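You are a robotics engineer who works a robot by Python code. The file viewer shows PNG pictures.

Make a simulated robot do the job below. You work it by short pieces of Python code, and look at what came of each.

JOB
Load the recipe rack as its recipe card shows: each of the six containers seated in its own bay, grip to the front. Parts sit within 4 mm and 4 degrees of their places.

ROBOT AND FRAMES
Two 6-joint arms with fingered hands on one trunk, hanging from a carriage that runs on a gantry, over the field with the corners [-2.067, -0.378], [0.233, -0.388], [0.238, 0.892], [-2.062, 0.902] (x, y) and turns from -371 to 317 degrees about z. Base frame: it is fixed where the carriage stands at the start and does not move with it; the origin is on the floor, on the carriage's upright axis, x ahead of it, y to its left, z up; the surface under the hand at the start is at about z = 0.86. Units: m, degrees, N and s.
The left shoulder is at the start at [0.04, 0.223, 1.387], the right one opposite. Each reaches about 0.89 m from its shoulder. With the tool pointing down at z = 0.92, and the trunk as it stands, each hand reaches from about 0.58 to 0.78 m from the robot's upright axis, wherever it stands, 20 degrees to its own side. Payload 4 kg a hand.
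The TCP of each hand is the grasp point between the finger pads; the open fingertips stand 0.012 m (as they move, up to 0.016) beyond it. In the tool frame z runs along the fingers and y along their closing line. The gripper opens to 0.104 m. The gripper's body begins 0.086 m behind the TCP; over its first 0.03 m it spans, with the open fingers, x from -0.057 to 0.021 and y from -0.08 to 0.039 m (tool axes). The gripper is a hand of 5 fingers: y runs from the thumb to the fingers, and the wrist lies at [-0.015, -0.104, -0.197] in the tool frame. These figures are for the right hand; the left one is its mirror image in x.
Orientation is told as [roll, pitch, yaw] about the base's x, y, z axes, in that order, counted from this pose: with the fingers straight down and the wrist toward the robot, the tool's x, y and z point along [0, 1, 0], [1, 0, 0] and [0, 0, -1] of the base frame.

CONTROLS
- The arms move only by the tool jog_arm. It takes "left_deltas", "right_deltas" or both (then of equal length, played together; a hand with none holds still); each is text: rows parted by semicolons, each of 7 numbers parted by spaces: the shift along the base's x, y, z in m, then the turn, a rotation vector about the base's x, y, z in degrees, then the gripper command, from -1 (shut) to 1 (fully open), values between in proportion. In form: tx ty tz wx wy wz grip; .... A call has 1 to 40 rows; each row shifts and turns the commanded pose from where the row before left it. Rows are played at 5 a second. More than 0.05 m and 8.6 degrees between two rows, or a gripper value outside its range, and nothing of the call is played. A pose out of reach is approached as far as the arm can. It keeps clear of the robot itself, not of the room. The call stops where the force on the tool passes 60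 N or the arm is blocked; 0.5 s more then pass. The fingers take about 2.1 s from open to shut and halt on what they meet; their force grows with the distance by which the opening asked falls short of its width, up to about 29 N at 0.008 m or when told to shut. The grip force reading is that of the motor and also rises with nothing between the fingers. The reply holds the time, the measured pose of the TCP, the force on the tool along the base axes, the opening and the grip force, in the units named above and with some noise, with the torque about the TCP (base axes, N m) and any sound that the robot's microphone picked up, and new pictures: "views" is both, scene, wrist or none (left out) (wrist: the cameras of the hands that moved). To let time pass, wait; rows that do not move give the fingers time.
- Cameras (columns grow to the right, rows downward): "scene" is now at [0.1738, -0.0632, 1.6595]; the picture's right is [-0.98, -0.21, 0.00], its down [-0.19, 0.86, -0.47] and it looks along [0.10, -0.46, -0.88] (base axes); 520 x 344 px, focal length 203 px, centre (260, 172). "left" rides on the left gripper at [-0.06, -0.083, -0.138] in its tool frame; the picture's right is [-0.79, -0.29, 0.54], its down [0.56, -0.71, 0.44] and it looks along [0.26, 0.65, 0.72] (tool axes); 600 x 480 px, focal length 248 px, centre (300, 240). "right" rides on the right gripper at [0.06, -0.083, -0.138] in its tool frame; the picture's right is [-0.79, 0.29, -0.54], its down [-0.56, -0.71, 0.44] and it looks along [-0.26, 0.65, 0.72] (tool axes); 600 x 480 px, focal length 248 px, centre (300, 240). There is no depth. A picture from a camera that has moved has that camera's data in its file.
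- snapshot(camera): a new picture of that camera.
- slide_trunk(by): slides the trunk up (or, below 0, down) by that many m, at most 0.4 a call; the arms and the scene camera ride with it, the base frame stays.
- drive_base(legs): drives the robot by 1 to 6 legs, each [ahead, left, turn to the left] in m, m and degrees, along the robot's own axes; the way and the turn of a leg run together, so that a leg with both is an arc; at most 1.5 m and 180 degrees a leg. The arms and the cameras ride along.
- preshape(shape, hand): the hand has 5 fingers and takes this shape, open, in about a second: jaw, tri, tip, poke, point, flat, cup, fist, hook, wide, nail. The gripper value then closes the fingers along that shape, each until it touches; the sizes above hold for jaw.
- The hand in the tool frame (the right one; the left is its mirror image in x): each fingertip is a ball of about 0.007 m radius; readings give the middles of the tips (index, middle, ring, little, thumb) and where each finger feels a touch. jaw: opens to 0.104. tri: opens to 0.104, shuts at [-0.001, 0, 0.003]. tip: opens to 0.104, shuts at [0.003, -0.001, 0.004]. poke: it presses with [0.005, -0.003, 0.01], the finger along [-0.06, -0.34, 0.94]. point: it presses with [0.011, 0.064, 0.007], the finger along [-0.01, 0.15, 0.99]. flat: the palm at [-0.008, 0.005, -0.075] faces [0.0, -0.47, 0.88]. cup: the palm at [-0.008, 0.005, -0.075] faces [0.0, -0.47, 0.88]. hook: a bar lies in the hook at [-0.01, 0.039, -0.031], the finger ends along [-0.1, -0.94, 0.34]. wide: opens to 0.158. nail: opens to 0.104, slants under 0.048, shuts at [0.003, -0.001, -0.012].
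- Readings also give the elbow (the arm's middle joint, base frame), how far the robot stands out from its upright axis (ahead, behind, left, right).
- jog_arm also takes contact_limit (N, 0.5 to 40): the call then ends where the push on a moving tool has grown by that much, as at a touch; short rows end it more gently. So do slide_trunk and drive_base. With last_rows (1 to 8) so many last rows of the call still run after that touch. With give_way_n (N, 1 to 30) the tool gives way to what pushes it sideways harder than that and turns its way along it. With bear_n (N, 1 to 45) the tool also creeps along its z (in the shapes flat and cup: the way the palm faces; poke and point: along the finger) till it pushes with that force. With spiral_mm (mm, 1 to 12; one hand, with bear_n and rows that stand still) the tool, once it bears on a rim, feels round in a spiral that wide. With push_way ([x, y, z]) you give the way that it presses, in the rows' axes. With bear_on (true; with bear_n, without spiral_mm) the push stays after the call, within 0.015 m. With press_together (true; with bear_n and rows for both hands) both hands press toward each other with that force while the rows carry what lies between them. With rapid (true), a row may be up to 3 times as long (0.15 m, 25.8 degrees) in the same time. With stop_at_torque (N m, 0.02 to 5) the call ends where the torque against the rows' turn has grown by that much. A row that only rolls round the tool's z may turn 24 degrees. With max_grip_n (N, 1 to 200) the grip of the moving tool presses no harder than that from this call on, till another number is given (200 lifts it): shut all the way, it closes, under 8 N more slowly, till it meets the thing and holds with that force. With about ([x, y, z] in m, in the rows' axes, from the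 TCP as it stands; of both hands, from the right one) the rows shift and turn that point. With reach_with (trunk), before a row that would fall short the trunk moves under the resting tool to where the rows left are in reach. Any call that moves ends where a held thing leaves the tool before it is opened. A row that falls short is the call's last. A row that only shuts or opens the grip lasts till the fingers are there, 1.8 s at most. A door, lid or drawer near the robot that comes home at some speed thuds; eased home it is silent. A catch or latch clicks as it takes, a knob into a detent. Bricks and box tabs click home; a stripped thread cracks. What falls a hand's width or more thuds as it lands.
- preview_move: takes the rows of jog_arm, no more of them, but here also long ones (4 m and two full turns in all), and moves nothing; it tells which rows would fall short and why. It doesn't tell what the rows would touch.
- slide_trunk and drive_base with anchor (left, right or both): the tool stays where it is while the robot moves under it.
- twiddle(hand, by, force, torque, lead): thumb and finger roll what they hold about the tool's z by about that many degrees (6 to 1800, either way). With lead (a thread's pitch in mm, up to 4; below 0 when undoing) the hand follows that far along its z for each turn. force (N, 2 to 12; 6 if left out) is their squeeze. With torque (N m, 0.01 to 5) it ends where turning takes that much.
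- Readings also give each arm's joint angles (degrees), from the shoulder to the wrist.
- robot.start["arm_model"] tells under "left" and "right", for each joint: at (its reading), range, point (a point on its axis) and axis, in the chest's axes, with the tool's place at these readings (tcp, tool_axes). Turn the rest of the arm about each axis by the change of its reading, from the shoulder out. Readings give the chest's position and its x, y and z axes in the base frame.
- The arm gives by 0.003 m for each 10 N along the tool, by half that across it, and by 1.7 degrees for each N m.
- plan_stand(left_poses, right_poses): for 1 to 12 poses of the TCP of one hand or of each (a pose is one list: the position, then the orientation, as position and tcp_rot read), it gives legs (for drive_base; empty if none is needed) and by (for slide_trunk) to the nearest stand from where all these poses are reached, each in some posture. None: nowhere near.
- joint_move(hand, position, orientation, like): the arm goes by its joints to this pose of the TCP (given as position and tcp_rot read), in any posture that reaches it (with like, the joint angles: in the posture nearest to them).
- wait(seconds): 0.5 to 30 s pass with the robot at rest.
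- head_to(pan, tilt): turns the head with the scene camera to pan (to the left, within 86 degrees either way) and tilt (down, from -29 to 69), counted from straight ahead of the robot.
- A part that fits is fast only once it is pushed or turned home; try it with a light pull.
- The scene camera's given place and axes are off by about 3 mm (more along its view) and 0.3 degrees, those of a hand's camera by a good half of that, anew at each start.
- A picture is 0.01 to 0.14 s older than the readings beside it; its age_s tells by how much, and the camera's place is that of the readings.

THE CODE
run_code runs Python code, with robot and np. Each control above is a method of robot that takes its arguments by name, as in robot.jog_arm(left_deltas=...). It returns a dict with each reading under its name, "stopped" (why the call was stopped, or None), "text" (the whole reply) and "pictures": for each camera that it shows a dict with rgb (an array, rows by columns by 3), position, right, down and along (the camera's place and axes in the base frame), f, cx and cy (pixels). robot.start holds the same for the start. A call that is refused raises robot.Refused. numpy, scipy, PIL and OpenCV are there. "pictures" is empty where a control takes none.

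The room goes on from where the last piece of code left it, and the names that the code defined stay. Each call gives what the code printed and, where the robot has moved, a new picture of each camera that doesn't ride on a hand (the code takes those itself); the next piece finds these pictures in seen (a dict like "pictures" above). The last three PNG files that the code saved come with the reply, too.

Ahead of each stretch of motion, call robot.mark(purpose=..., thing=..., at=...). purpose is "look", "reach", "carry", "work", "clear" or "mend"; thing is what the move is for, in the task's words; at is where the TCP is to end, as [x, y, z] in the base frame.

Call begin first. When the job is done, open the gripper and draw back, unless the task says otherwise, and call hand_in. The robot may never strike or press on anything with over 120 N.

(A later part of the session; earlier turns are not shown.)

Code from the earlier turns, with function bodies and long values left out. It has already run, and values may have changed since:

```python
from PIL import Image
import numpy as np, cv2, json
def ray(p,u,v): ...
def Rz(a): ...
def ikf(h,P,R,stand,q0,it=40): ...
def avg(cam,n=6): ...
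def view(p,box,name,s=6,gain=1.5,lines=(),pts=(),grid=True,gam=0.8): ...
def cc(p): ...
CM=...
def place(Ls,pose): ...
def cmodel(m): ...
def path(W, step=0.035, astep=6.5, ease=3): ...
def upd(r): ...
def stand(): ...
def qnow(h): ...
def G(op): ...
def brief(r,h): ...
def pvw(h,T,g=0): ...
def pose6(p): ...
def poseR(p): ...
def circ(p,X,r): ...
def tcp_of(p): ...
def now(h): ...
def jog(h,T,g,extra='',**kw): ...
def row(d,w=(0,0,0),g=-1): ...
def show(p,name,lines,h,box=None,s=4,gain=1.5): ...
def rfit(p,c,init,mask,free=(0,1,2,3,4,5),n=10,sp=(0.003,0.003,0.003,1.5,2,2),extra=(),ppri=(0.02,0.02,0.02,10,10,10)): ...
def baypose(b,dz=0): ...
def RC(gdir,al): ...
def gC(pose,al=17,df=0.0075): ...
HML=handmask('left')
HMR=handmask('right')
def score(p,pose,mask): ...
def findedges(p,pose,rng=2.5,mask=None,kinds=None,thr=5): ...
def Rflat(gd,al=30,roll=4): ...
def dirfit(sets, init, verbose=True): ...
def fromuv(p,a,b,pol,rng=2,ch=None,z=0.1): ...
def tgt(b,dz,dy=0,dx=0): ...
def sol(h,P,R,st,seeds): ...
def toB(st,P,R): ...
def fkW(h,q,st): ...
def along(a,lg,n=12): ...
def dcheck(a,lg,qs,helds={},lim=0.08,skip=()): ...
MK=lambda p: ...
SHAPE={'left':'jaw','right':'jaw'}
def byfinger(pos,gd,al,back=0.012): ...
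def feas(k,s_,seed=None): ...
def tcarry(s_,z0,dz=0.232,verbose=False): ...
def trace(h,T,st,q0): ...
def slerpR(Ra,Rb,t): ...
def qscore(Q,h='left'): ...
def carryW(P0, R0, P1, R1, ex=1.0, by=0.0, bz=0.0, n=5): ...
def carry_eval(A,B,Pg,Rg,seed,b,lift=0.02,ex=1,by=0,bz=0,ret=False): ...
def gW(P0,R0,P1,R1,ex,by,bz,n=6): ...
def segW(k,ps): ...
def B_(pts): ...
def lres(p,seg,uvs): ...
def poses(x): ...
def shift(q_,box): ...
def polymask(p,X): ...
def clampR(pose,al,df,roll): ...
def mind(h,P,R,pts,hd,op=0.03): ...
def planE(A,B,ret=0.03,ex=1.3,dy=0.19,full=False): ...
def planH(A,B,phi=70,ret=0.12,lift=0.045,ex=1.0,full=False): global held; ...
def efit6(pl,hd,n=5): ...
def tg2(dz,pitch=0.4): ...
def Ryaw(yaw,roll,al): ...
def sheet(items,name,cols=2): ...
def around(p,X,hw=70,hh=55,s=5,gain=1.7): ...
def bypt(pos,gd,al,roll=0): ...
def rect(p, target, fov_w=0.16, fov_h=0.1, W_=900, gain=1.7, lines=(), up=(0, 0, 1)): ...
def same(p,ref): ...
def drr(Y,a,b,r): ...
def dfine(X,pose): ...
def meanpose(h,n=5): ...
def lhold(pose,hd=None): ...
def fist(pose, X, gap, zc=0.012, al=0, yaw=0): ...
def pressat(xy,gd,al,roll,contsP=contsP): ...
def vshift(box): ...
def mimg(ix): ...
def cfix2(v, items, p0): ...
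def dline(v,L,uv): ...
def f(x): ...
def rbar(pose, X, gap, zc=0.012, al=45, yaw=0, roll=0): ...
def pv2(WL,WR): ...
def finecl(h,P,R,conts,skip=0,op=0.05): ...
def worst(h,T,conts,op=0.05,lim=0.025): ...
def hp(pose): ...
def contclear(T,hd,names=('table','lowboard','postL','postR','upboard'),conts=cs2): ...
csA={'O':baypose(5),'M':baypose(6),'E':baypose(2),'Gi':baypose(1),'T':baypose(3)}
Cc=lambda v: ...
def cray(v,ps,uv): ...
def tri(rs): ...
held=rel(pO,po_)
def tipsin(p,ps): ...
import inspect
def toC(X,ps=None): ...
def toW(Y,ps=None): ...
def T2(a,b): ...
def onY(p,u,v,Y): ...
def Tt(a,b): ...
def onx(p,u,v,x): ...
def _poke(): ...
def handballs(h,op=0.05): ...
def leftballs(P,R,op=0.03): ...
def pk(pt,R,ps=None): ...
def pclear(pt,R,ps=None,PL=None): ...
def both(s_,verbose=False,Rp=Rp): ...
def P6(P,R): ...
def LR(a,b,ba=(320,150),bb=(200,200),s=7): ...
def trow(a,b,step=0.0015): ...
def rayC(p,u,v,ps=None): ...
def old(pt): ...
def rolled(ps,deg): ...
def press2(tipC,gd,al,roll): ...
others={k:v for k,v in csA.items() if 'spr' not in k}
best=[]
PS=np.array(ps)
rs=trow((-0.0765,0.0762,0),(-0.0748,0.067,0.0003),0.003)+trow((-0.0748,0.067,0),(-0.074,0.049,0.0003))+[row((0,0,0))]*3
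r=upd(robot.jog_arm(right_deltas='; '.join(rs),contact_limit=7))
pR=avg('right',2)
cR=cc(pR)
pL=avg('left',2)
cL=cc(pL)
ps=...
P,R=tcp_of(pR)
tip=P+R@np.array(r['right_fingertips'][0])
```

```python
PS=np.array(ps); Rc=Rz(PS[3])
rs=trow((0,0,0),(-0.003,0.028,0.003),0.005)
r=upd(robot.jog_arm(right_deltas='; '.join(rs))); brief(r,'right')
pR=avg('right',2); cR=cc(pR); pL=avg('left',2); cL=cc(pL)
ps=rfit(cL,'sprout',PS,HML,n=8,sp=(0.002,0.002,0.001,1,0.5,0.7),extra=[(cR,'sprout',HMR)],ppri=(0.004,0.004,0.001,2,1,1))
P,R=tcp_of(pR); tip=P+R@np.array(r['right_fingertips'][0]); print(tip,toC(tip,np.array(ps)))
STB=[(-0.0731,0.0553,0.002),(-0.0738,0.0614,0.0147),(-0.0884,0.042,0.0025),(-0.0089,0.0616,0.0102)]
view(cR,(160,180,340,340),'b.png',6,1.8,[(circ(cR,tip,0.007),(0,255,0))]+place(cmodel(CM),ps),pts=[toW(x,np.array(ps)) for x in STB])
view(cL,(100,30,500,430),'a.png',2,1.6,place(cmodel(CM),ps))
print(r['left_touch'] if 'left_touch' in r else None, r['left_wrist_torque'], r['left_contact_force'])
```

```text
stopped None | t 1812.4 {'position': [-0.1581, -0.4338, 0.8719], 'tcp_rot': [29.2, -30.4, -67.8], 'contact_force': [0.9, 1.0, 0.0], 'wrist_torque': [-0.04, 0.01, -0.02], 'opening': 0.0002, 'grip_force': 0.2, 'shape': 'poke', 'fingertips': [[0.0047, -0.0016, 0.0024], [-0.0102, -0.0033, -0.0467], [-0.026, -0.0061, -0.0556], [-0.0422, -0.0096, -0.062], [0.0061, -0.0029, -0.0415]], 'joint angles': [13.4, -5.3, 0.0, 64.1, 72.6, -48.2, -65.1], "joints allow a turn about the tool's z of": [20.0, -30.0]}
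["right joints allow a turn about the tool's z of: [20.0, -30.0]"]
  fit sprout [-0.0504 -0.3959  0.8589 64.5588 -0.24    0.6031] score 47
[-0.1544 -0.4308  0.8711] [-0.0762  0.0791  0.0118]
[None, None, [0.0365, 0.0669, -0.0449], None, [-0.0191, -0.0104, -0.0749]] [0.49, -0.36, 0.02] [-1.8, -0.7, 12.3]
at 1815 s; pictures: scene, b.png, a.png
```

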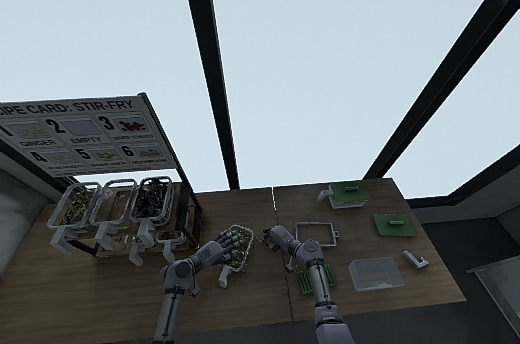

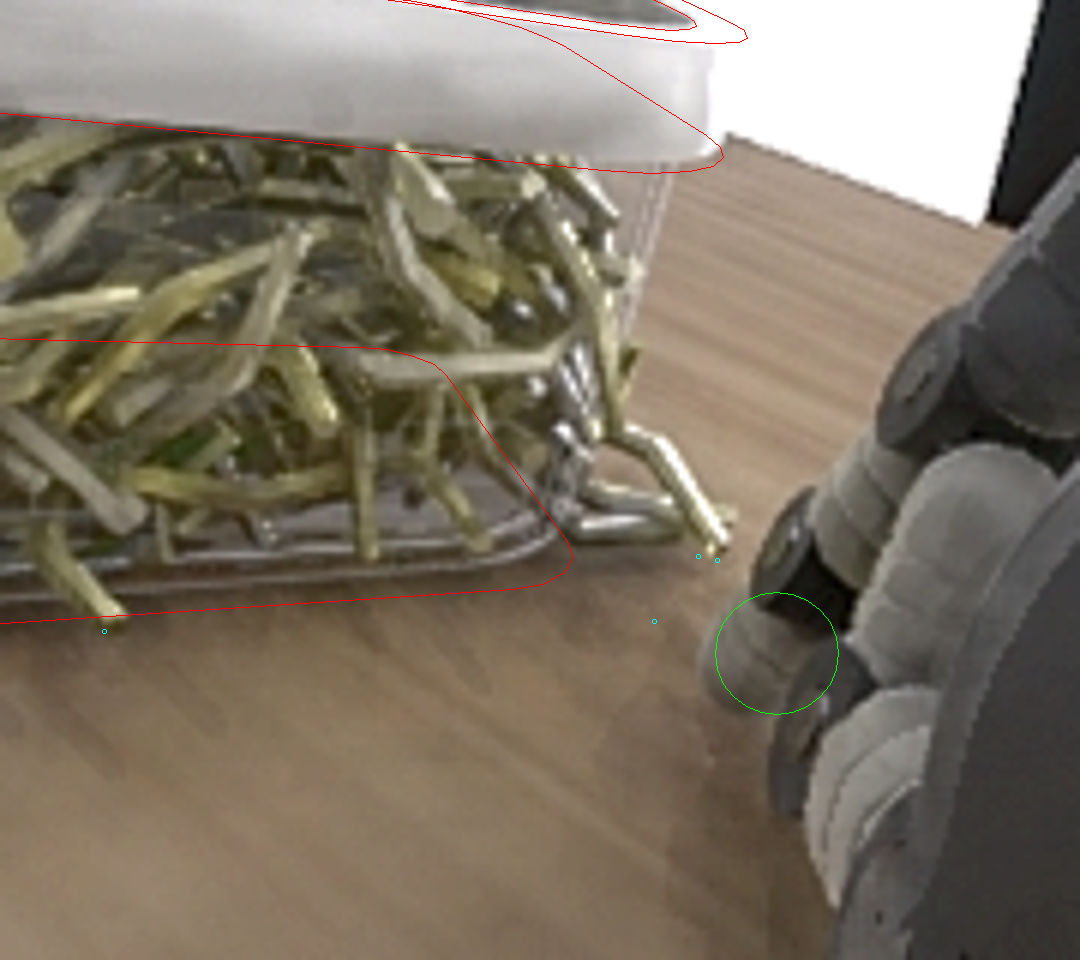

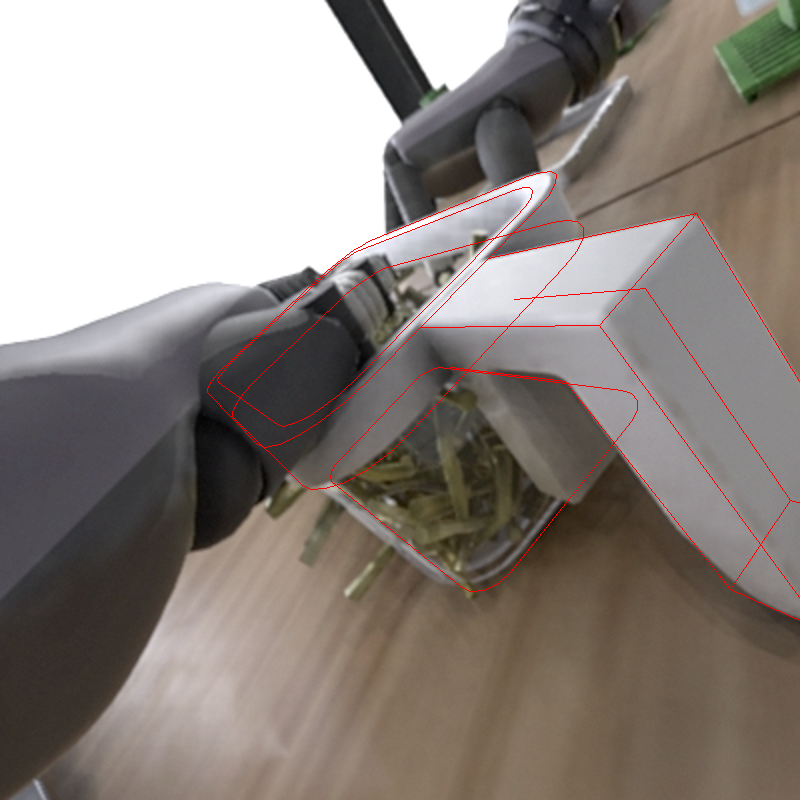

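```python
PS=np.array([ps[0],ps[1],0.8595,ps[3],0,0]); st=stand(); print(st)
Pg,Rg,opg=gC(PS,17,0.0075)
print(held)
B4=np.array([0.4317,-0.5066,0.8976,90,0,0]); Pb,Rb,_=gC(B4,17,0.0075)
PLf,RLf=now('left'); qL=qnow('left'); RF=Rflat(122,35,24)
res=[]
for x in (-0.12,-0.1,-0.08,-0.06):
 for y in (0.2,0.23,0.26,0.29):
  for hd in (-95.6,-88):
   for z in (1.40,1.4422,1.48):
    s_=[x,y,hd,z]; o=[]
    for P,R,q_ in ((PLf,RLf,qL),(Pg,Rg,[8,-10,0,80,10,-45,-30]),(Pb+[0,-0.01,0.015],Rb,[30,20,0,50,-50,-35,40])):
        q,e,_,mg=ikf('left',P,R,s_,q_); o.append((qscore(q[None],'left') if e<1e-3 else -99,q.round().tolist()))
    q,e,_,mg=ikf('right',pk((0.075,0.054,0.007),RF),RF,s_,[25,-7,0,45,80,-40,-77]); sr=qscore(q[None],'right') if e<1e-3 else -99
    q,e,_,mg=ikf('right',pk((0.04,0.052,0.007),RF),RF,s_,[25,-7,0,45,80,-40,-77]); sr=min(sr,qscore(q[None],'right') if e<1e-3 else -99)
    res.append((round(min(o[1][0],o[2][0]),1),round(o[0][0]),round(o[1][0]),round(o[2][0]),round(sr),s_,o[1][1],o[2][1]))
res.sort(reverse=True)
for r_ in res[:12]: print(r_)
print(); 
for r_ in sorted(res,key=lambda r:-min(r[2],r[4]))[:6]: print(r_)
```

```text
[-0.0939, 0.0942, -95.67581625294268, 1.4428]
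(array([0.0093, 0.0864, 0.0783]), array([[-0.0991, -0.9951, -0.0032],
       [-0.9814,  0.0972,  0.1655],
       [-0.1644,  0.0195, -0.9862]]))
(np.float64(5.3), 19, 5, 23, -7, [-0.12, 0.29, -95.6, 1.4], [9.0, -7.0, 0.0, 93.0, 14.0, -51.0, -26.0], [40.0, 35.0, 0.0, 41.0, 54.0, -38.0, -35.0])
(np.float64(5.1), 19, 5, 19, -5, [-0.12, 0.26, -95.6, 1.4422], [4.0, -7.0, 0.0, 91.0, 16.0, -45.0, -29.0], [32.0, 36.0, 0.0, 44.0, 59.0, -34.0, -36.0])
(np.float64(5.0), 17, 5, 16, -99, [-0.12, 0.23, -95.6, 1.48], [-1.0, -7.0, 0.0, 90.0, 18.0, -40.0, -32.0], [26.0, 36.0, 0.0, 46.0, 64.0, -31.0, -39.0])
(np.float64(4.1), 19, 4, 23, -8, [-0.12, 0.26, -95.6, 1.4], [4.0, -8.0, 0.0, 99.0, 14.0, -52.0, -26.0], [28.0, 38.0, 0.0, 56.0, 52.0, -38.0, -24.0])
(np.float64(4.0), 19, 4, 19, -6, [-0.12, 0.23, -95.6, 1.4422], [-1.0, -8.0, 0.0, 97.0, 16.0, -46.0, -29.0], [21.0, 38.0, 0.0, 57.0, 56.0, -34.0, -26.0])
(np.float64(4.0), 19, 4, 14, -4, [-0.12, 0.2, -95.6, 1.48], [-6.0, -8.0, 0.0, 95.0, 18.0, -40.0, -33.0], [16.0, 38.0, 0.0, 58.0, 61.0, -29.0, -29.0])
(np.float64(3.3), -99, 3, 17, -99, [-0.1, 0.29, -95.6, 1.4422], [9.0, -9.0, 0.0, 84.0, 14.0, -43.0, -28.0], [42.0, 32.0, 0.0, 32.0, 58.0, -32.0, -43.0])
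(np.float64(3.2), -99, 3, 15, -99, [-0.1, 0.26, -95.6, 1.48], [5.0, -9.0, 0.0, 83.0, 16.0, -38.0, -31.0], [35.0, 33.0, 0.0, 36.0, 62.0, -30.0, -44.0])
(np.float64(2.8), 19, 3, 22, -10, [-0.12, 0.23, -95.6, 1.4], [-1.0, -9.0, 0.0, 104.0, 13.0, -53.0, -27.0], [19.0, 42.0, 0.0, 66.0, 52.0, -37.0, -17.0])
(np.float64(2.8), 19, 3, 17, -7, [-0.12, 0.2, -95.6, 1.4422], [-6.0, -9.0, 0.0, 102.0, 15.0, -46.0, -31.0], [12.0, 41.0, 0.0, 67.0, 55.0, -32.0, -19.0])
(np.float64(2.2), 17, 2, 23, -5, [-0.1, 0.29, -95.6, 1.4], [9.0, -10.0, 0.0, 92.0, 11.0, -50.0, -26.0], [35.0, 34.0, 0.0, 48.0, 49.0, -38.0, -27.0])
(np.float64(2.1), 17, 2, 19, -3, [-0.1, 0.26, -95.6, 1.4422], [4.0, -10.0, 0.0, 90.0, 13.0, -45.0, -29.0], [28.0, 34.0, 0.0, 51.0, 53.0, -34.0, -28.0])

(np.float64(-0.8), 15, -1, 19, -1, [-0.08, 0.26, -95.6, 1.4422], [4.0, -13.0, 0.0, 89.0, 10.0, -44.0, -29.0], [26.0, 33.0, 0.0, 56.0, 47.0, -34.0, -22.0])
(np.float64(-1.4), -99, -1, 7, 2, [-0.12, 0.23, -88, 1.48], [4.0, -13.0, 0.0, 84.0, 19.0, -42.0, -41.0], [46.0, 27.0, 0.0, 22.0, 67.0, -31.0, -61.0])
(-99, -99, -1, -99, 1, [-0.12, 0.29, -88, 1.4422], [14.0, -13.0, 0.0, 78.0, 16.0, -45.0, -37.0], [48.0, 24.0, 0.0, 30.0, 49.0, -33.0, -42.0])
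(np.float64(0.9), 17, 1, 14, -2, [-0.1, 0.2, -95.6, 1.48], [-5.0, -11.0, 0.0, 94.0, 15.0, -40.0, -34.0], [14.0, 37.0, 0.0, 62.0, 55.0, -29.0, -23.0])
(np.float64(-2.2), 15, -2, 14, 0, [-0.08, 0.2, -95.6, 1.48], [-5.0, -14.0, 0.0, 93.0, 13.0, -39.0, -34.0], [12.0, 35.0, 0.0, 66.0, 48.0, -29.0, -17.0])
(np.float64(-2.3), 15, -2, 19, -2, [-0.08, 0.23, -95.6, 1.4422], [-0.0, -14.0, 0.0, 95.0, 10.0, -45.0, -31.0], [17.0, 35.0, 0.0, 66.0, 46.0, -34.0, -15.0])
at 1819 s; pictures: none, as the robot has not moved
```

```python
cR_a=cR; PSa=np.array(ps)
P0,R0=now('right'); R1=Rflat(135,30,10); P1=P0+[-0.035,-0.005,0.085]
robot.mark(purpose='clear',thing='bean sprouts container',at=[float(x) for x in P1])
T=path([(P0,R0),(P0+[-0.015,0.003,0.03],slerpR(R0,R1,0.3)),(P1,R1)],step=0.025,astep=5,ease=2); pvw('right',T,-1); print(worst('right',T,{'s':PS}))
r=jog('right',T,-1)
pR=avg('right',3); cR=cc(pR)
v=rect(cR,toW((-0.07,0.045,0.015)),0.09,0.06,1080); Image.fromarray(v['rgb']).save('a.png'); vb=v
v=rect(cR_a,toW((-0.07,0.045,0.015)),0.09,0.06,1080); Image.fromarray(v['rgb']).save('b.png'); va=v
view(cR,(0,100,340,480),'c.png',3,1.7,place(cmodel(CM),ps))
```

```text
PV: every row is in reach
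{'table': (0.0041, 0, 0), 'parts': (0.0233, 38, 0)}
stopped None | t 1826.3 {'position': [-0.1919, -0.4376, 0.9565], 'tcp_rot': [11.7, -29.5, -51.2], 'contact_force': [0.4, 0.4, -0.4], 'wrist_torque': [-0.01, 0.01, -0.01], 'opening': 0.0002, 'grip_force': 0.1, 'shape': 'poke', 'fingertips': [[0.005, -0.0019, 0.0028], [-0.0102, -0.0033, -0.0467], [-0.026, -0.0061, -0.0556], [-0.0422, -0.0096, -0.062], [0.0061, -0.0029, -0.0415]], 'joint angles': [10.0, -6.4, 0.0, 87.8, 52.4, -61.2, -55.6], "joints allow a turn about the tool's z of": [10.0, -130.0]}
["right joints allow a turn about the tool's z of: [10.0, -130.0]"]
  at [-0.1924 -0.4377  0.9555] [ 11.6448 -29.452  -51.0894] off [ 0.0014  0.0018 -0.0012] [ 0.1111 -0.0627 -0.2972]
at 1829 s; pictures: scene, a.png, b.png, c.png
```

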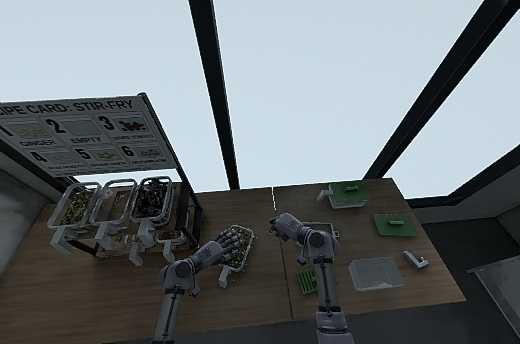

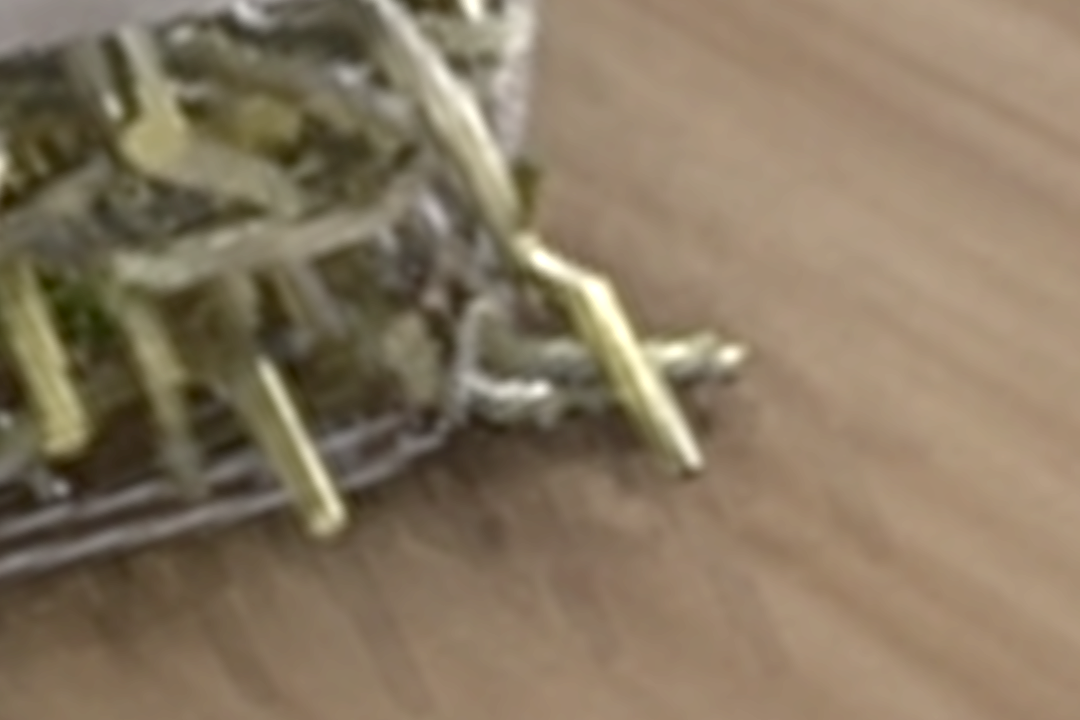

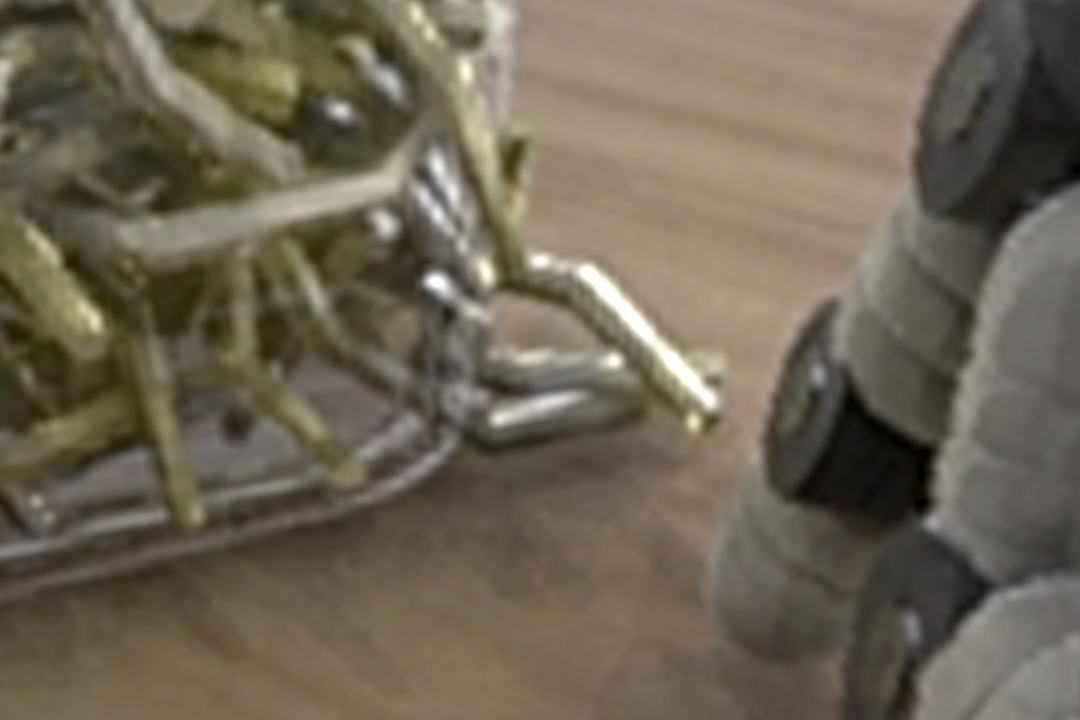

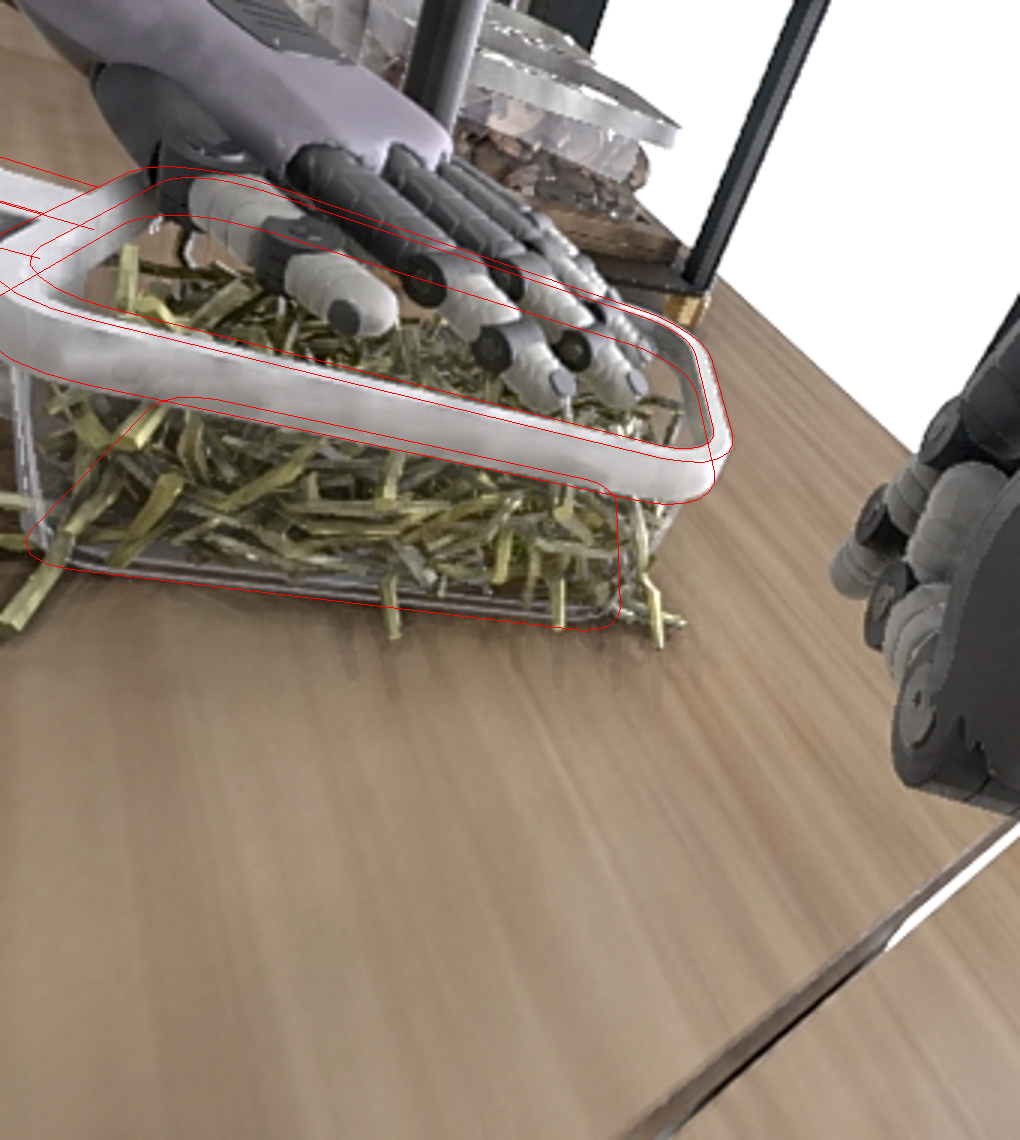

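```python
for n,a,b in [('far tip',(742,352),(720,362)),('near root',(480,395),(485,430)),('near tip',(640,385),(640,400)),('B3 tip',(690,465),(705,420)),('B3 kink',(592,288),(582,275)),('M2',(325,520),(348,472))]:
    x,e=tri([ray(vb,*a),ray(va,*b)]); print(n,toC(x,PSa).round(4),round(e,4))
print(csA)
SHAPE['left']='jaw'
def clr(P,R,op,pose=None):
    c=finecl('left',P,R,csA,0,op); return {k:v for k,v in c.items() if v[0]<0.016}
for al in (9,12,15,17,20):
    for dy,dz,pit in ((0.022,0.017,0),(0.0,0.017,0),(0.022,0.0088,-6),(-0.004,0.0075,-5.4),(0,0,0)):
        pose=B4+[0,dy,dz,0,pit,0]; P_,R_,o_=gC(np.array([0,0,0,0,0,0.]),al,0.0075); Rr=poseR(pose); P=pose[:3]+Rr@P_; R=Rr@R_
        print(al,dy,dz,pit,clr(P,R,0.05))
```

```text
far tip [-0.0882  0.0446  0.0111] 0.0003
near root [-0.0671  0.039   0.0071] 0.0006
near tip [-0.0793  0.045   0.0098] 0.0003
B3 tip [-0.0771  0.0607  0.015 ] 0.0003
B3 kink [-0.0742  0.0452  0.0222] 0.0003
M2 [-0.0471  0.0594  0.0169] 0.0002
{'O': [np.float64(0.31507850071273924), np.float64(-0.5065982755866539), np.float64(0.8975830830498922), np.float64(89.85153591582166)], 'M': [np.float64(0.1984550376534905), np.float64(-0.5062960816984634), np.float64(0.8975830830498922), np.float64(89.85153591582166)], 'E': [np.float64(0.31507850071273924), np.float64(-0.5065982755866539), np.float64(1.0882918469758838), np.float64(89.85153591582166)], 'Gi': [np.float64(0.431701963771988), np.float64(-0.5069004694748445), np.float64(1.0882918469758838), np.float64(89.85153591582166)], 'T': [np.float64(0.1984550376534905), np.float64(-0.5062960816984634), np.float64(1.0882918469758838), np.float64(89.85153591582166)]}
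9 0.022 0.017 0 {'Gihandle': (0.0015, 29), 'upboard': (0.0131, 9), 'postL': (0.0144, 20)}
9 0.0 0.017 0 {'Gihandle': (-0.0038, 29), 'upboard': (0.0009, 34), 'postL': (0.0093, 21)}
9 0.022 0.0088 -6 {'Gihandle': (-0.0081, 29), 'upboard': (0.0049, 28), 'postL': (0.0105, 21)}
9 -0.004 0.0075 -5.4 {'Gibody': (0.0062, 28), 'Gihandle': (-0.0202, 30), 'upboard': (-0.0073, 28), 'postL': (0.0093, 21)}
9 0 0 0 {'Gihandle': (0.0063, 30), 'upboard': (0.0129, 34), 'postL': (0.0093, 21)}
12 0.022 0.017 0 {'Gihandle': (0.0084, 29), 'postL': (0.0154, 19)}
12 0.0 0.017 0 {'Gihandle': (-0.0003, 29), 'upboard': (0.0068, 28), 'postL': (0.0101, 21)}
12 0.022 0.0088 -6 {'Gihandle': (-0.0053, 29), 'upboard': (0.0083, 21), 'postL': (0.0123, 20)}
12 -0.004 0.0075 -5.4 {'Gibody': (0.0114, 28), 'Gihandle': (-0.015, 30), 'upboard': (-0.0057, 28), 'postL': (0.0093, 21)}
12 0 0 0 {'Gihandle': (0.0144, 30), 'postL': (0.0101, 21)}
15 0.022 0.017 0 {'Gihandle': (0.0133, 28)}
15 0.0 0.017 0 {'Gihandle': (0.0036, 29), 'upboard': (0.0099, 3), 'postL': (0.0118, 21)}
15 0.022 0.0088 -6 {'Gihandle': (-0.0007, 29), 'upboard': (0.0112, 21), 'postL': (0.0127, 20)}
15 -0.004 0.0075 -5.4 {'Gihandle': (-0.0075, 30), 'upboard': (-0.0023, 28), 'postL': (0.0093, 21)}
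15 0 0 0 {'postL': (0.0118, 21)}
17 0.022 0.017 0 {'Gihandle': (0.0153, 28)}
17 0.0 0.017 0 {'Gihandle': (0.0071, 29), 'upboard': (0.0119, 3), 'postL': (0.0123, 20)}
17 0.022 0.0088 -6 {'Gihandle': (0.0035, 29), 'upboard': (0.0137, 3), 'postL': (0.0132, 20)}
17 -0.004 0.0075 -5.4 {'Gihandle': (-0.0019, 30), 'upboard': (0.0011, 31), 'postL': (0.0093, 21)}
17 0 0 0 {'postL': (0.0123, 20)}
20 0.022 0.017 0 {}
20 0.0 0.017 0 {'Gihandle': (0.0134, 29), 'upboard': (0.0158, 3), 'postL': (0.0123, 20)}
20 0.022 0.0088 -6 {'Gihandle': (0.0105, 29), 'postL': (0.0141, 19)}
20 -0.004 0.0075 -5.4 {'Gihandle': (0.0066, 30), 'upboard': (0.0069, 28), 'postL': (0.0093, 21)}
20 0 0 0 {'postL': (0.0123, 20)}
at 1829 s; pictures: none, as the robot has not moved
```

```python
SHAPE['left']='flat'
Pg,Rg,opg=gC(PS,17,0.0075)
P0,R0=now('left'); R1=RC(48,20); P1=Pg+[0.004,0.0,0.07]
robot.mark(purpose='reach',thing='bean sprouts container',at=[float(x) for x in Pg])
T=path([(P0,R0),(P0+[0,0.004,0.035],R0),(P1,R1)],step=0.025,astep=5,ease=2); pvw('left',T,1); print(worst('left',T,others))
r=jog('left',T,1)
st=stand(); h=np.radians(st[2]); d=np.array([-0.12-st[0],0.26-st[1]]); leg=[float(d@[np.cos(h),np.sin(h)]),float(d@[-np.sin(h),np.cos(h)]),0]; print(leg)
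r=upd(robot.drive_base(legs=[leg],anchor='left')); brief(r,'left'); print(r['chest position'],r['right_position'])
r=upd(robot.preshape(shape='jaw',hand='left')); SHAPE['left']='jaw'; brief(r,'left')
pR=avg('right',2); cR=cc(pR); pL=avg('left',2); cL=cc(pL)
ps=rfit(cL,'sprout',PS,HML,n=8,extra=[(cR,'sprout',HMR)],ppri=(0.008,0.008,0.002,4,1,1))
view(cR,(0,100,340,480),'b.png',3,1.7,place(cmodel(CM),ps))
view(cL,(200,130,500,430),'a.png',3,1.6,place(cmodel(CM),ps))
```

```text
PV: every row is in reach
{}
stopped None | t 1837.0 {'position': [-0.0016, -0.2991, 0.9801], 'tcp_rot': [0.3, -20.7, -132.4], 'contact_force': [-1.2, -0.3, 0.6], 'wrist_torque': [-0.01, 0.0, 0.01], 'opening': 0.0, 'grip_force': 0.0, 'shape': 'flat', 'fingertips': [[-0.0148, 0.0958, -0.0235], [0.01, 0.1063, -0.0196], [0.0344, 0.0969, -0.0239], [0.0587, 0.0751, -0.0361], [-0.0402, 0.0572, -0.0477]], 'joint angles': [-21.0, -9.3, 0.0, 126.7, 30.8, -62.2, -47.3], "joints allow a turn about the tool's z of": [80.0, 0.0]}
["left joints allow a turn about the tool's z of: [80.0, 0.0]"]
  at [-0.0019 -0.2989  0.9808] [   0.3697  -20.671  -132.4393] off [-0.0004  0.0025 -0.0072] [-0.7299  0.1942 -0.3108]
[-0.16102200973310304, -0.041126662659550534, 0]
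stopped None | t 1841.2 {'position': [-0.0006, -0.2971, 0.9812], 'tcp_rot': [0.4, -20.7, -132.1], 'contact_force': [0.4, -0.7, -0.9], 'wrist_torque': [0.0, 0.01, -0.02], 'opening': 0.0, 'grip_force': 0.1, 'shape': 'flat', 'fingertips': [[-0.0148, 0.0958, -0.0235], [0.01, 0.1063, -0.0196], [0.0344, 0.0969, -0.0239], [0.0587, 0.0751, -0.0361], [-0.0402, 0.0572, -0.0477]], 'joint angles': [5.5, 1.7, 0.0, 101.2, 36.8, -59.9, -41.0]}
[-0.1203, 0.2606, 1.4437] [-0.215, -0.2716, 0.9547]
stopped None | t 1842.1 {'position': [-0.0009, -0.2967, 0.9809], 'tcp_rot': [0.3, -20.7, -132.1], 'contact_force': [0.6, 0.1, -0.8], 'wrist_torque': [-0.03, 0.0, -0.02], 'opening': 0.0986, 'grip_force': 0.0, 'shape': 'jaw', 'fingertips': [[-0.011, 0.0613, 0.0025], [0.0099, 0.0617, 0.0028], [0.032, 0.066, -0.0018], [0.0545, 0.0548, -0.018], [-0.0092, -0.0506, 0.0042]], 'joint angles': [5.4, 1.6, 0.0, 101.2, 36.8, -59.8, -41.0]}
  fit sprout [-0.049  -0.3968  0.8582 65.7053  0.3029  0.23  ] score 88
at 1842 s; pictures: scene, b.png, a.png
```

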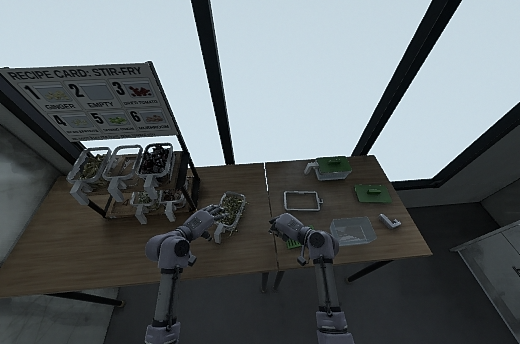

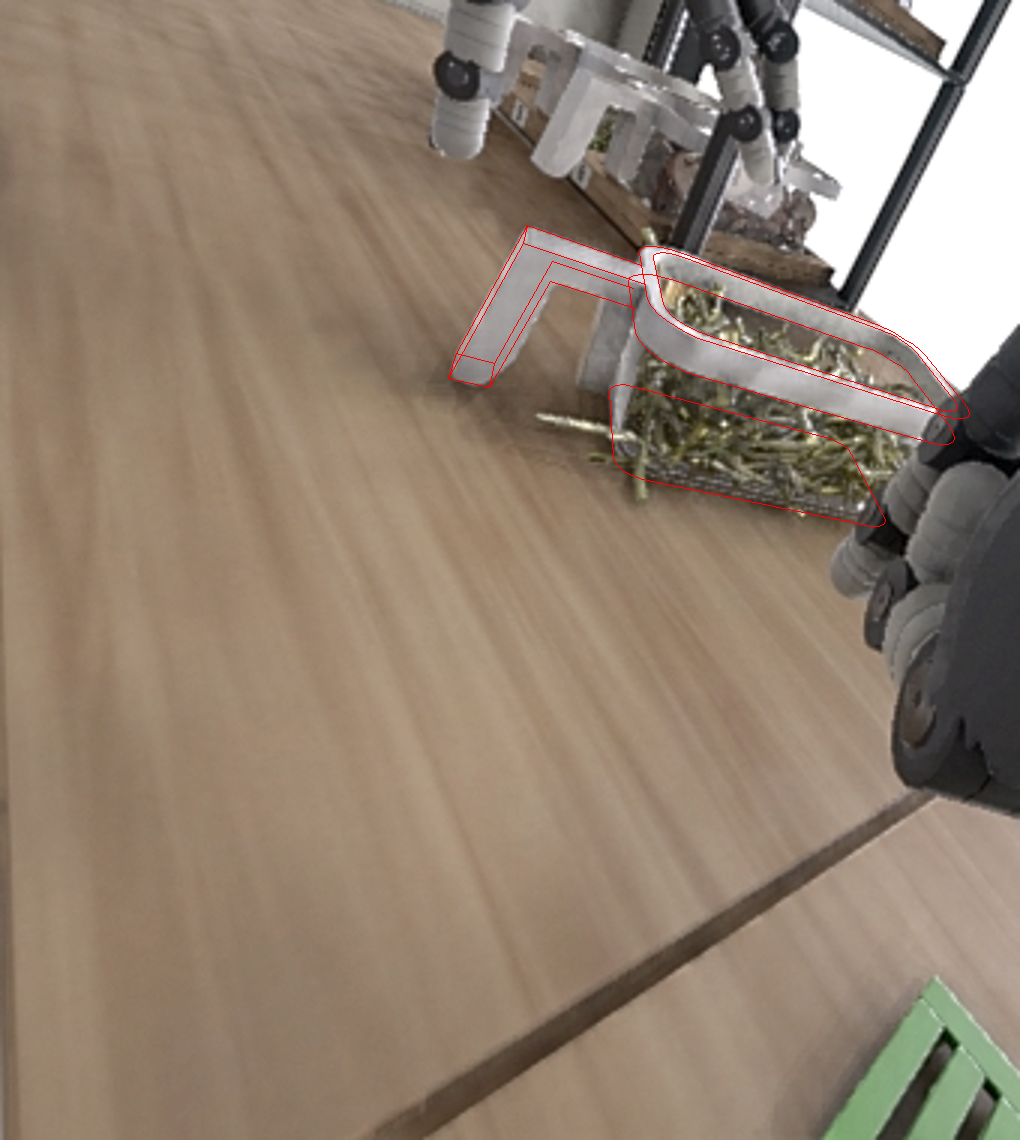

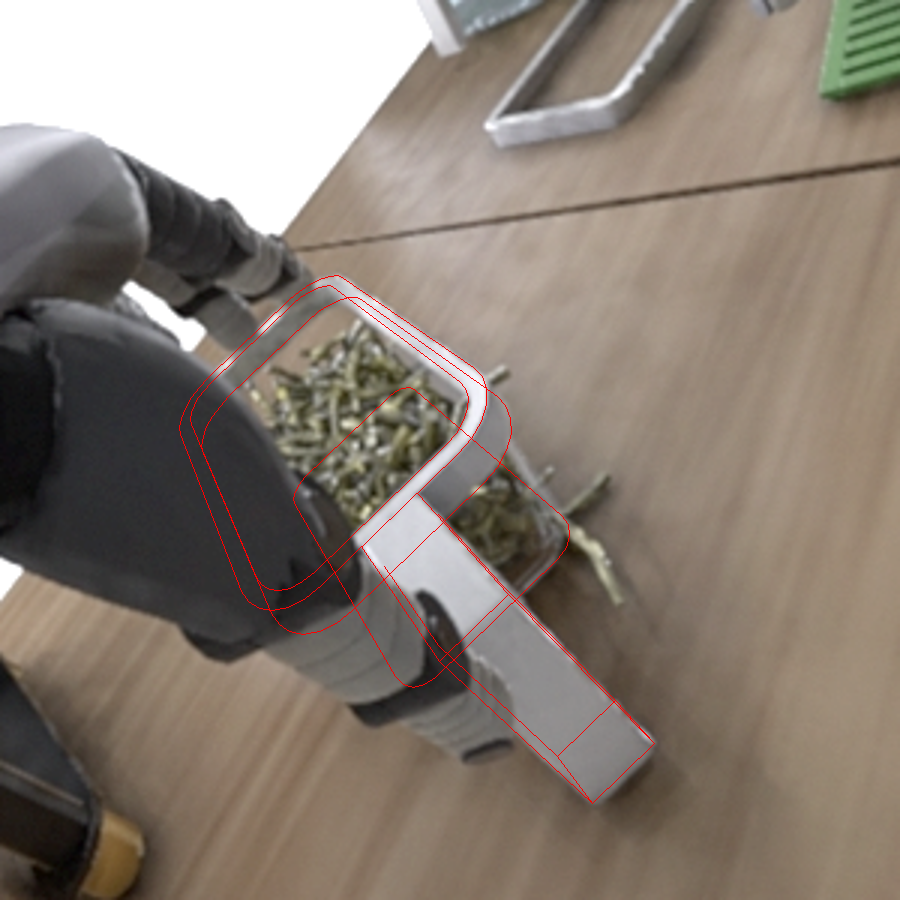

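```python
PS=np.array([ps[0],ps[1],0.8593,ps[3],0,0]); Pg,Rg,opg=gC(PS,17,0.0075)
def mkheld(P,R,ps): return (R.T@(np.array(ps[:3])-P),R.T@poseR(ps))
held=mkheld(Pg,Rg,PS)
st=stand(); print(st)
B4=np.array(pose6(baypose(4) if False else [0.4317,-0.5069,0.8976,89.85]))
def carry(ps0):
    Wc=[ps0,ps0+[0,0.004,0.03,0,0,0],[0.0,-0.335,0.945,60,0,0],[0.115,-0.268,0.96,63,0,0],[0.27,-0.256,0.96,76,0,0],[0.385,-0.275,0.948,86,1,0],[0.4325,-0.32,0.932,89.85,3,0]]
    return [hp(w) for w in Wc]
T=path(carry(PS),step=0.032,astep=5,ease=3); print(len(T))
q,e,_,_=ikf('left',Pg,Rg,st,[4,-7,0,91,16,-45,-29]); print(q)
Q,mg,er,xm=trace('left',T,st,q); print(mg,er,qscore(Q),np.abs(np.diff(Q,axis=0)).max()); print(Q[::3].round())
print({k:round(float(min(v)),3) for k,v in contclear(T[3:],held,conts=csA).items()}); print(worst('left',T,csA))
```

```text
[-0.1203, 0.2607, -95.49736976375303, 1.4437]
22
[  3.7196  -7.5055   0.      90.7557  14.5825 -44.1715 -27.6129]
14.845010755813181 0.01167321445811844 -7.153888254045063 35.312310342080664
[[  4.  -8.   0.  91.  15. -44. -28.]
 [  2.  -8.   0. 101.  13. -52. -26.]
 [ -6.   6.   0. 117.  26. -61. -23.]
 [-21.  28.   0. 126.  34. -48.  -8.]
 [-38.  54.   0. 121.  20. -21.  25.]]
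{'table': 0.044, 'lowboard': 0.034, 'postL': 0.031, 'postR': 0.05, 'upboard': 0.064, 'O': 0.029, 'M': 0.025, 'E': 0.066, 'Gi': 0.072, 'T': 0.064}
{}
at 1842 s; pictures: none, as the robot has not moved
```

```python
for x in (0.05,0.12,0.2,0.27,0.33,0.39,0.4325):
    out=[]
    for yaw in (45,55,65,75,85,90):
        y=-0.262 if x<0.35 else (-0.28 if x<0.41 else -0.32)
        P,R=hp([x,y,0.95,yaw,0,0]); best=None
        for q0_ in ([-10,15,0,120,35,-55,-15],[0,45,0,100,70,-30,-20],[-20,40,0,115,60,-40,-10]):
            q,e,_,mg=ikf('left',P,R,st,q0_)
            if e<1e-3 and (best is None or qscore(q[None])>best[0]): best=(round(qscore(q[None])),q[[0,1,3,4,5,6]].round().astype(int).tolist())
        out.append((yaw,best))
    print(x); [print('   ',o) for o in out]
```

```text
0.05
    (45, (23, [-16, 35, 121, 57, -50, -29]))
    (55, (18, [-20, 26, 126, 40, -51, -19]))
    (65, (16, [-21, 12, 128, 24, -54, -14]))
    (75, (10, [-21, -2, 129, 9, -55, -13]))
    (85, (-5, [-21, -17, 128, -6, -52, -12]))
    (90, (-11, [-21, -23, 126, -13, -49, -11]))
0.12
    (45, (20, [-22, 54, 116, 76, -35, -34]))
    (55, (18, [-26, 47, 122, 51, -33, -13]))
    (65, (19, [-27, 35, 125, 31, -39, 0]))
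    (75, (16, [-26, 21, 128, 15, -45, 4]))
    (85, (16, [-25, 5, 128, 1, -50, 5]))
    (90, (10, [-24, -2, 128, -6, -50, 5]))
0.2
    (45, (12, [-26, 71, 104, 114, -27, -61]))
    (55, (-4, [-37, 70, 114, 75, -11, -20]))
    (65, (1, [-38, 58, 117, 31, -16, 17]))
    (75, (11, [-36, 46, 121, 13, -26, 29]))
    (85, (20, [-32, 32, 124, 3, -38, 30]))
    (90, (19, [-30, 24, 125, -2, -43, 29]))
0.27
    (45, (11, [-23, 74, 89, 135, -37, -81]))
    (55, (1, [-36, 84, 95, 161, -19, -94]))
    (65, None)
    (75, None)
    (85, (6, [-42, 55, 113, -15, -21, 70]))
    (90, (14, [-39, 48, 117, -10, -29, 60]))
0.33
    (45, (14, [-16, 71, 75, 135, -50, -86]))
    (55, (3, [-33, 82, 84, 160, -30, -96]))
    (65, None)
    (75, None)
    (85, None)
    (90, None)
0.39
    (45, (22, [6, 63, 54, 120, -69, -89]))
    (55, (13, [-16, 72, 70, 138, -46, -85]))
    (65, (-1, [-33, 82, 79, 165, -27, -94]))
    (75, None)
    (85, None)
    (90, None)
0.4325
    (45, None)
    (55, (25, [13, 60, 47, 114, -65, -84]))
    (65, (17, [-9, 68, 67, 127, -41, -74]))
    (75, (4, [-25, 76, 81, 135, -19, -65]))
    (85, (-13, [-34, 68, 91, 36, -2, 32]))
    (90, (-10, [-34, 65, 89, 5, -5, 63]))
at 1842 s; pictures: none, as the robot has not moved
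```

```python
def carry1(ps0): return [hp(w) for w in [ps0,ps0+[0,0.004,0.028,0,0,0],[0.01,-0.325,0.94,68,0,0],[0.10,-0.26,0.955,78,0,0],[0.17,-0.252,0.955,86,0,0]]]
T=path(carry1(PS),step=0.03,astep=5,ease=3); print(len(T))
q,e,_,_=ikf('left',Pg,Rg,st,[4,-7,0,91,16,-45,-29])
Q,mg,er,xm=trace('left',T,st,q); print(mg,er,qscore(Q),np.abs(np.diff(Q,axis=0)).max()); print(Q[::3].round())
print({k:round(float(min(v)),3) for k,v in contclear(T[3:],held,conts=csA).items()}); print(worst('left',T,csA))
def fe(dy,zf,pit,dx=0.0008):
    # container pose whose front bottom edge is dy before its seated place and zf over the bay floor
    ps=B4+[0,0,0,0,pit,0]; f=B4[:3]+poseR(B4)@np.array([0.071,0,0])+[dx,dy,zf]; ps[:3]=f-poseR(ps)@np.array([0.071,0,0]); return ps
st2=[st[0]+0.2,st[1],st[2],st[3]]
Wc=[[0.37,-0.252,0.955,86,0,0],[0.42,-0.28,0.94,89,2,0],fe(0.17,0.022,3),fe(0.05,0.018,4),fe(-0.013,0.017,5),fe(-0.013,0.002,5.5),fe(0.004,0.002,5.5),fe(0,0,0)]
T2_=path([hp(w) for w in Wc],step=0.02,astep=3); Q2,mg,er,xm=trace('left',T2_,st2,Q[-1]); print(mg,er,qscore(Q2)); print(Q2[::3].round())
for al in (11,14,17):
    P_,R_,_=gC(B4,al,0.0075); hd=mkheld(P_,R_,B4)
    print(al,[clr(*lhold(list(w),hd),0.05) for w in Wc[3:]])
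P,R=np.array([0.488,-0.3,0.90]),RC(118,24); print(ikf('left',P,R,st2,Q2[-1])[:2])
```

```text
14
14.316835480381314 2.643889648950798e-05 3.5496142786537916 9.182994110133635
[[  4.  -8.   0.  91.  15. -44. -28.]
 [  2.  -8.   0. 100.  12. -52. -26.]
 [ -8.  -2.   0. 118.  14. -58. -20.]
 [-22.   7.   0. 129.  11. -53.  -5.]
 [-30.  20.   0. 129.   3. -45.  18.]]
{'table': 0.041, 'lowboard': 0.069, 'postL': 0.3, 'postR': 0.052, 'upboard': 0.072, 'O': 0.103, 'M': 0.038, 'E': 0.115, 'Gi': 0.213, 'T': 0.073}
{}
15.924885762432865 9.398325037453443e-05 14.131593421747759
[[-30.  21.   0. 128.   1. -44.  21.]
 [-31.  27.   0. 124.  -1. -38.  29.]
 [-24.  27.   0. 113.   1. -34.  29.]
 [-13.  24.   0. 105.   7. -35.  20.]
 [ -2.  21.   0.  95.  10. -36.  12.]
 [  9.  18.   0.  84.  13. -35.   6.]
 [ 15.  16.   0.  73.  14. -29.   1.]
 [ 16.  16.   0.  74.  15. -36.   2.]]
11 [{}, {'Gihandle': (0.0045, 29), 'upboard': (0.0069, 34), 'postL': (0.0085, 21)}, {'postL': (0.0088, 21)}, {'postL': (0.0117, 20)}, {'Gihandle': (0.0115, 30), 'upboard': (0.0159, 34), 'postL': (0.0086, 21)}]
14 [{}, {'Gihandle': (0.0087, 29), 'upboard': (0.0114, 21), 'postL': (0.0098, 21)}, {'postL': (0.0102, 21)}, {'postL': (0.0124, 19)}, {'postL': (0.01, 21)}]
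17 [{}, {'Gihandle': (0.0141, 29), 'upboard': (0.0144, 21), 'postL': (0.0113, 20)}, {'postL': (0.0113, 20)}, {'postL': (0.0127, 19)}, {'postL': (0.0113, 20)}]
(array([ -0.4616,  15.0557,   0.    ,  71.1748, -46.8932, -27.9056,  74.5214]), np.float64(4.734190306083959e-06))
at 1842 s; pictures: none, as the robot has not moved
```

```python
P0,R0=now('left')
T=path([(P0,R0),(Pg+[0,0,0.03],slerpR(R0,Rg,0.9)),(Pg+[0,0,0.012],Rg)],step=0.015,astep=4,ease=2); pvw('left',T,G(0.09))
print(worst('left',T,{'s':PS},0.09))
r=jog('left',T,G(0.09))
pR=avg('right',2); cR=cc(pR); pL=avg('left',2); cL=cc(pL)
ps=rfit(cL,'sprout',PS,HML,n=6,extra=[(cR,'sprout',HMR)],ppri=(0.008,0.008,0.002,4,1,1))
print(tipsin(pL,ps))
show(pL,'a.png',place(cmodel(CM),ps),'left',(220,150,520,420),3)
view(cR,(100,100,340,300),'b.png',4,1.7,place(cmodel(CM),ps))
```

```text
PV: every row is in reach
{'shandle': (0.0064, 24, 6), 'sbody': (0.0001, 6, 8), 'srim': (0.0001, 6, 8)}
stopped None | t 1844.3 {'position': [-0.0073, -0.3021, 0.9313], 'tcp_rot': [-0.1, -17.1, -114.2], 'contact_force': [-0.7, 0.1, -0.3], 'wrist_torque': [-0.02, -0.01, 0.02], 'opening': 0.0913, 'grip_force': 0.1, 'shape': 'jaw', 'fingertips': [[-0.0106, 0.0523, 0.0047], [0.0102, 0.0521, 0.0044], [0.0308, 0.0521, 0.0001], [0.0527, 0.0492, -0.0148], [-0.0002, -0.053, 0.0032]], 'joint angles': [4.0, -7.9, 0.0, 92.9, 13.5, -46.5, -26.5], "joints allow a turn about the tool's z of": [160.0, -10.0]}
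["left joints allow a turn about the tool's z of: [160.0, -10.0]"]
  at [-0.0071 -0.3032  0.931 ] [  -0.1367  -17.0655 -114.1158] off [-0.0011 -0.0018  0.0012] [-0.0061  0.1461  0.1389]
  fit sprout [-0.0492 -0.3969  0.8585 65.7625  0.3997  0.5363] score 71
[[-0.0773  0.0113  0.0094]
 [-0.0769 -0.0095  0.0097]
 [-0.0757 -0.0301  0.014 ]
 [-0.0686 -0.0519  0.0276]
 [ 0.0241  0.0008 -0.0193]]
at 1844 s; pictures: scene, a.png, b.png
```

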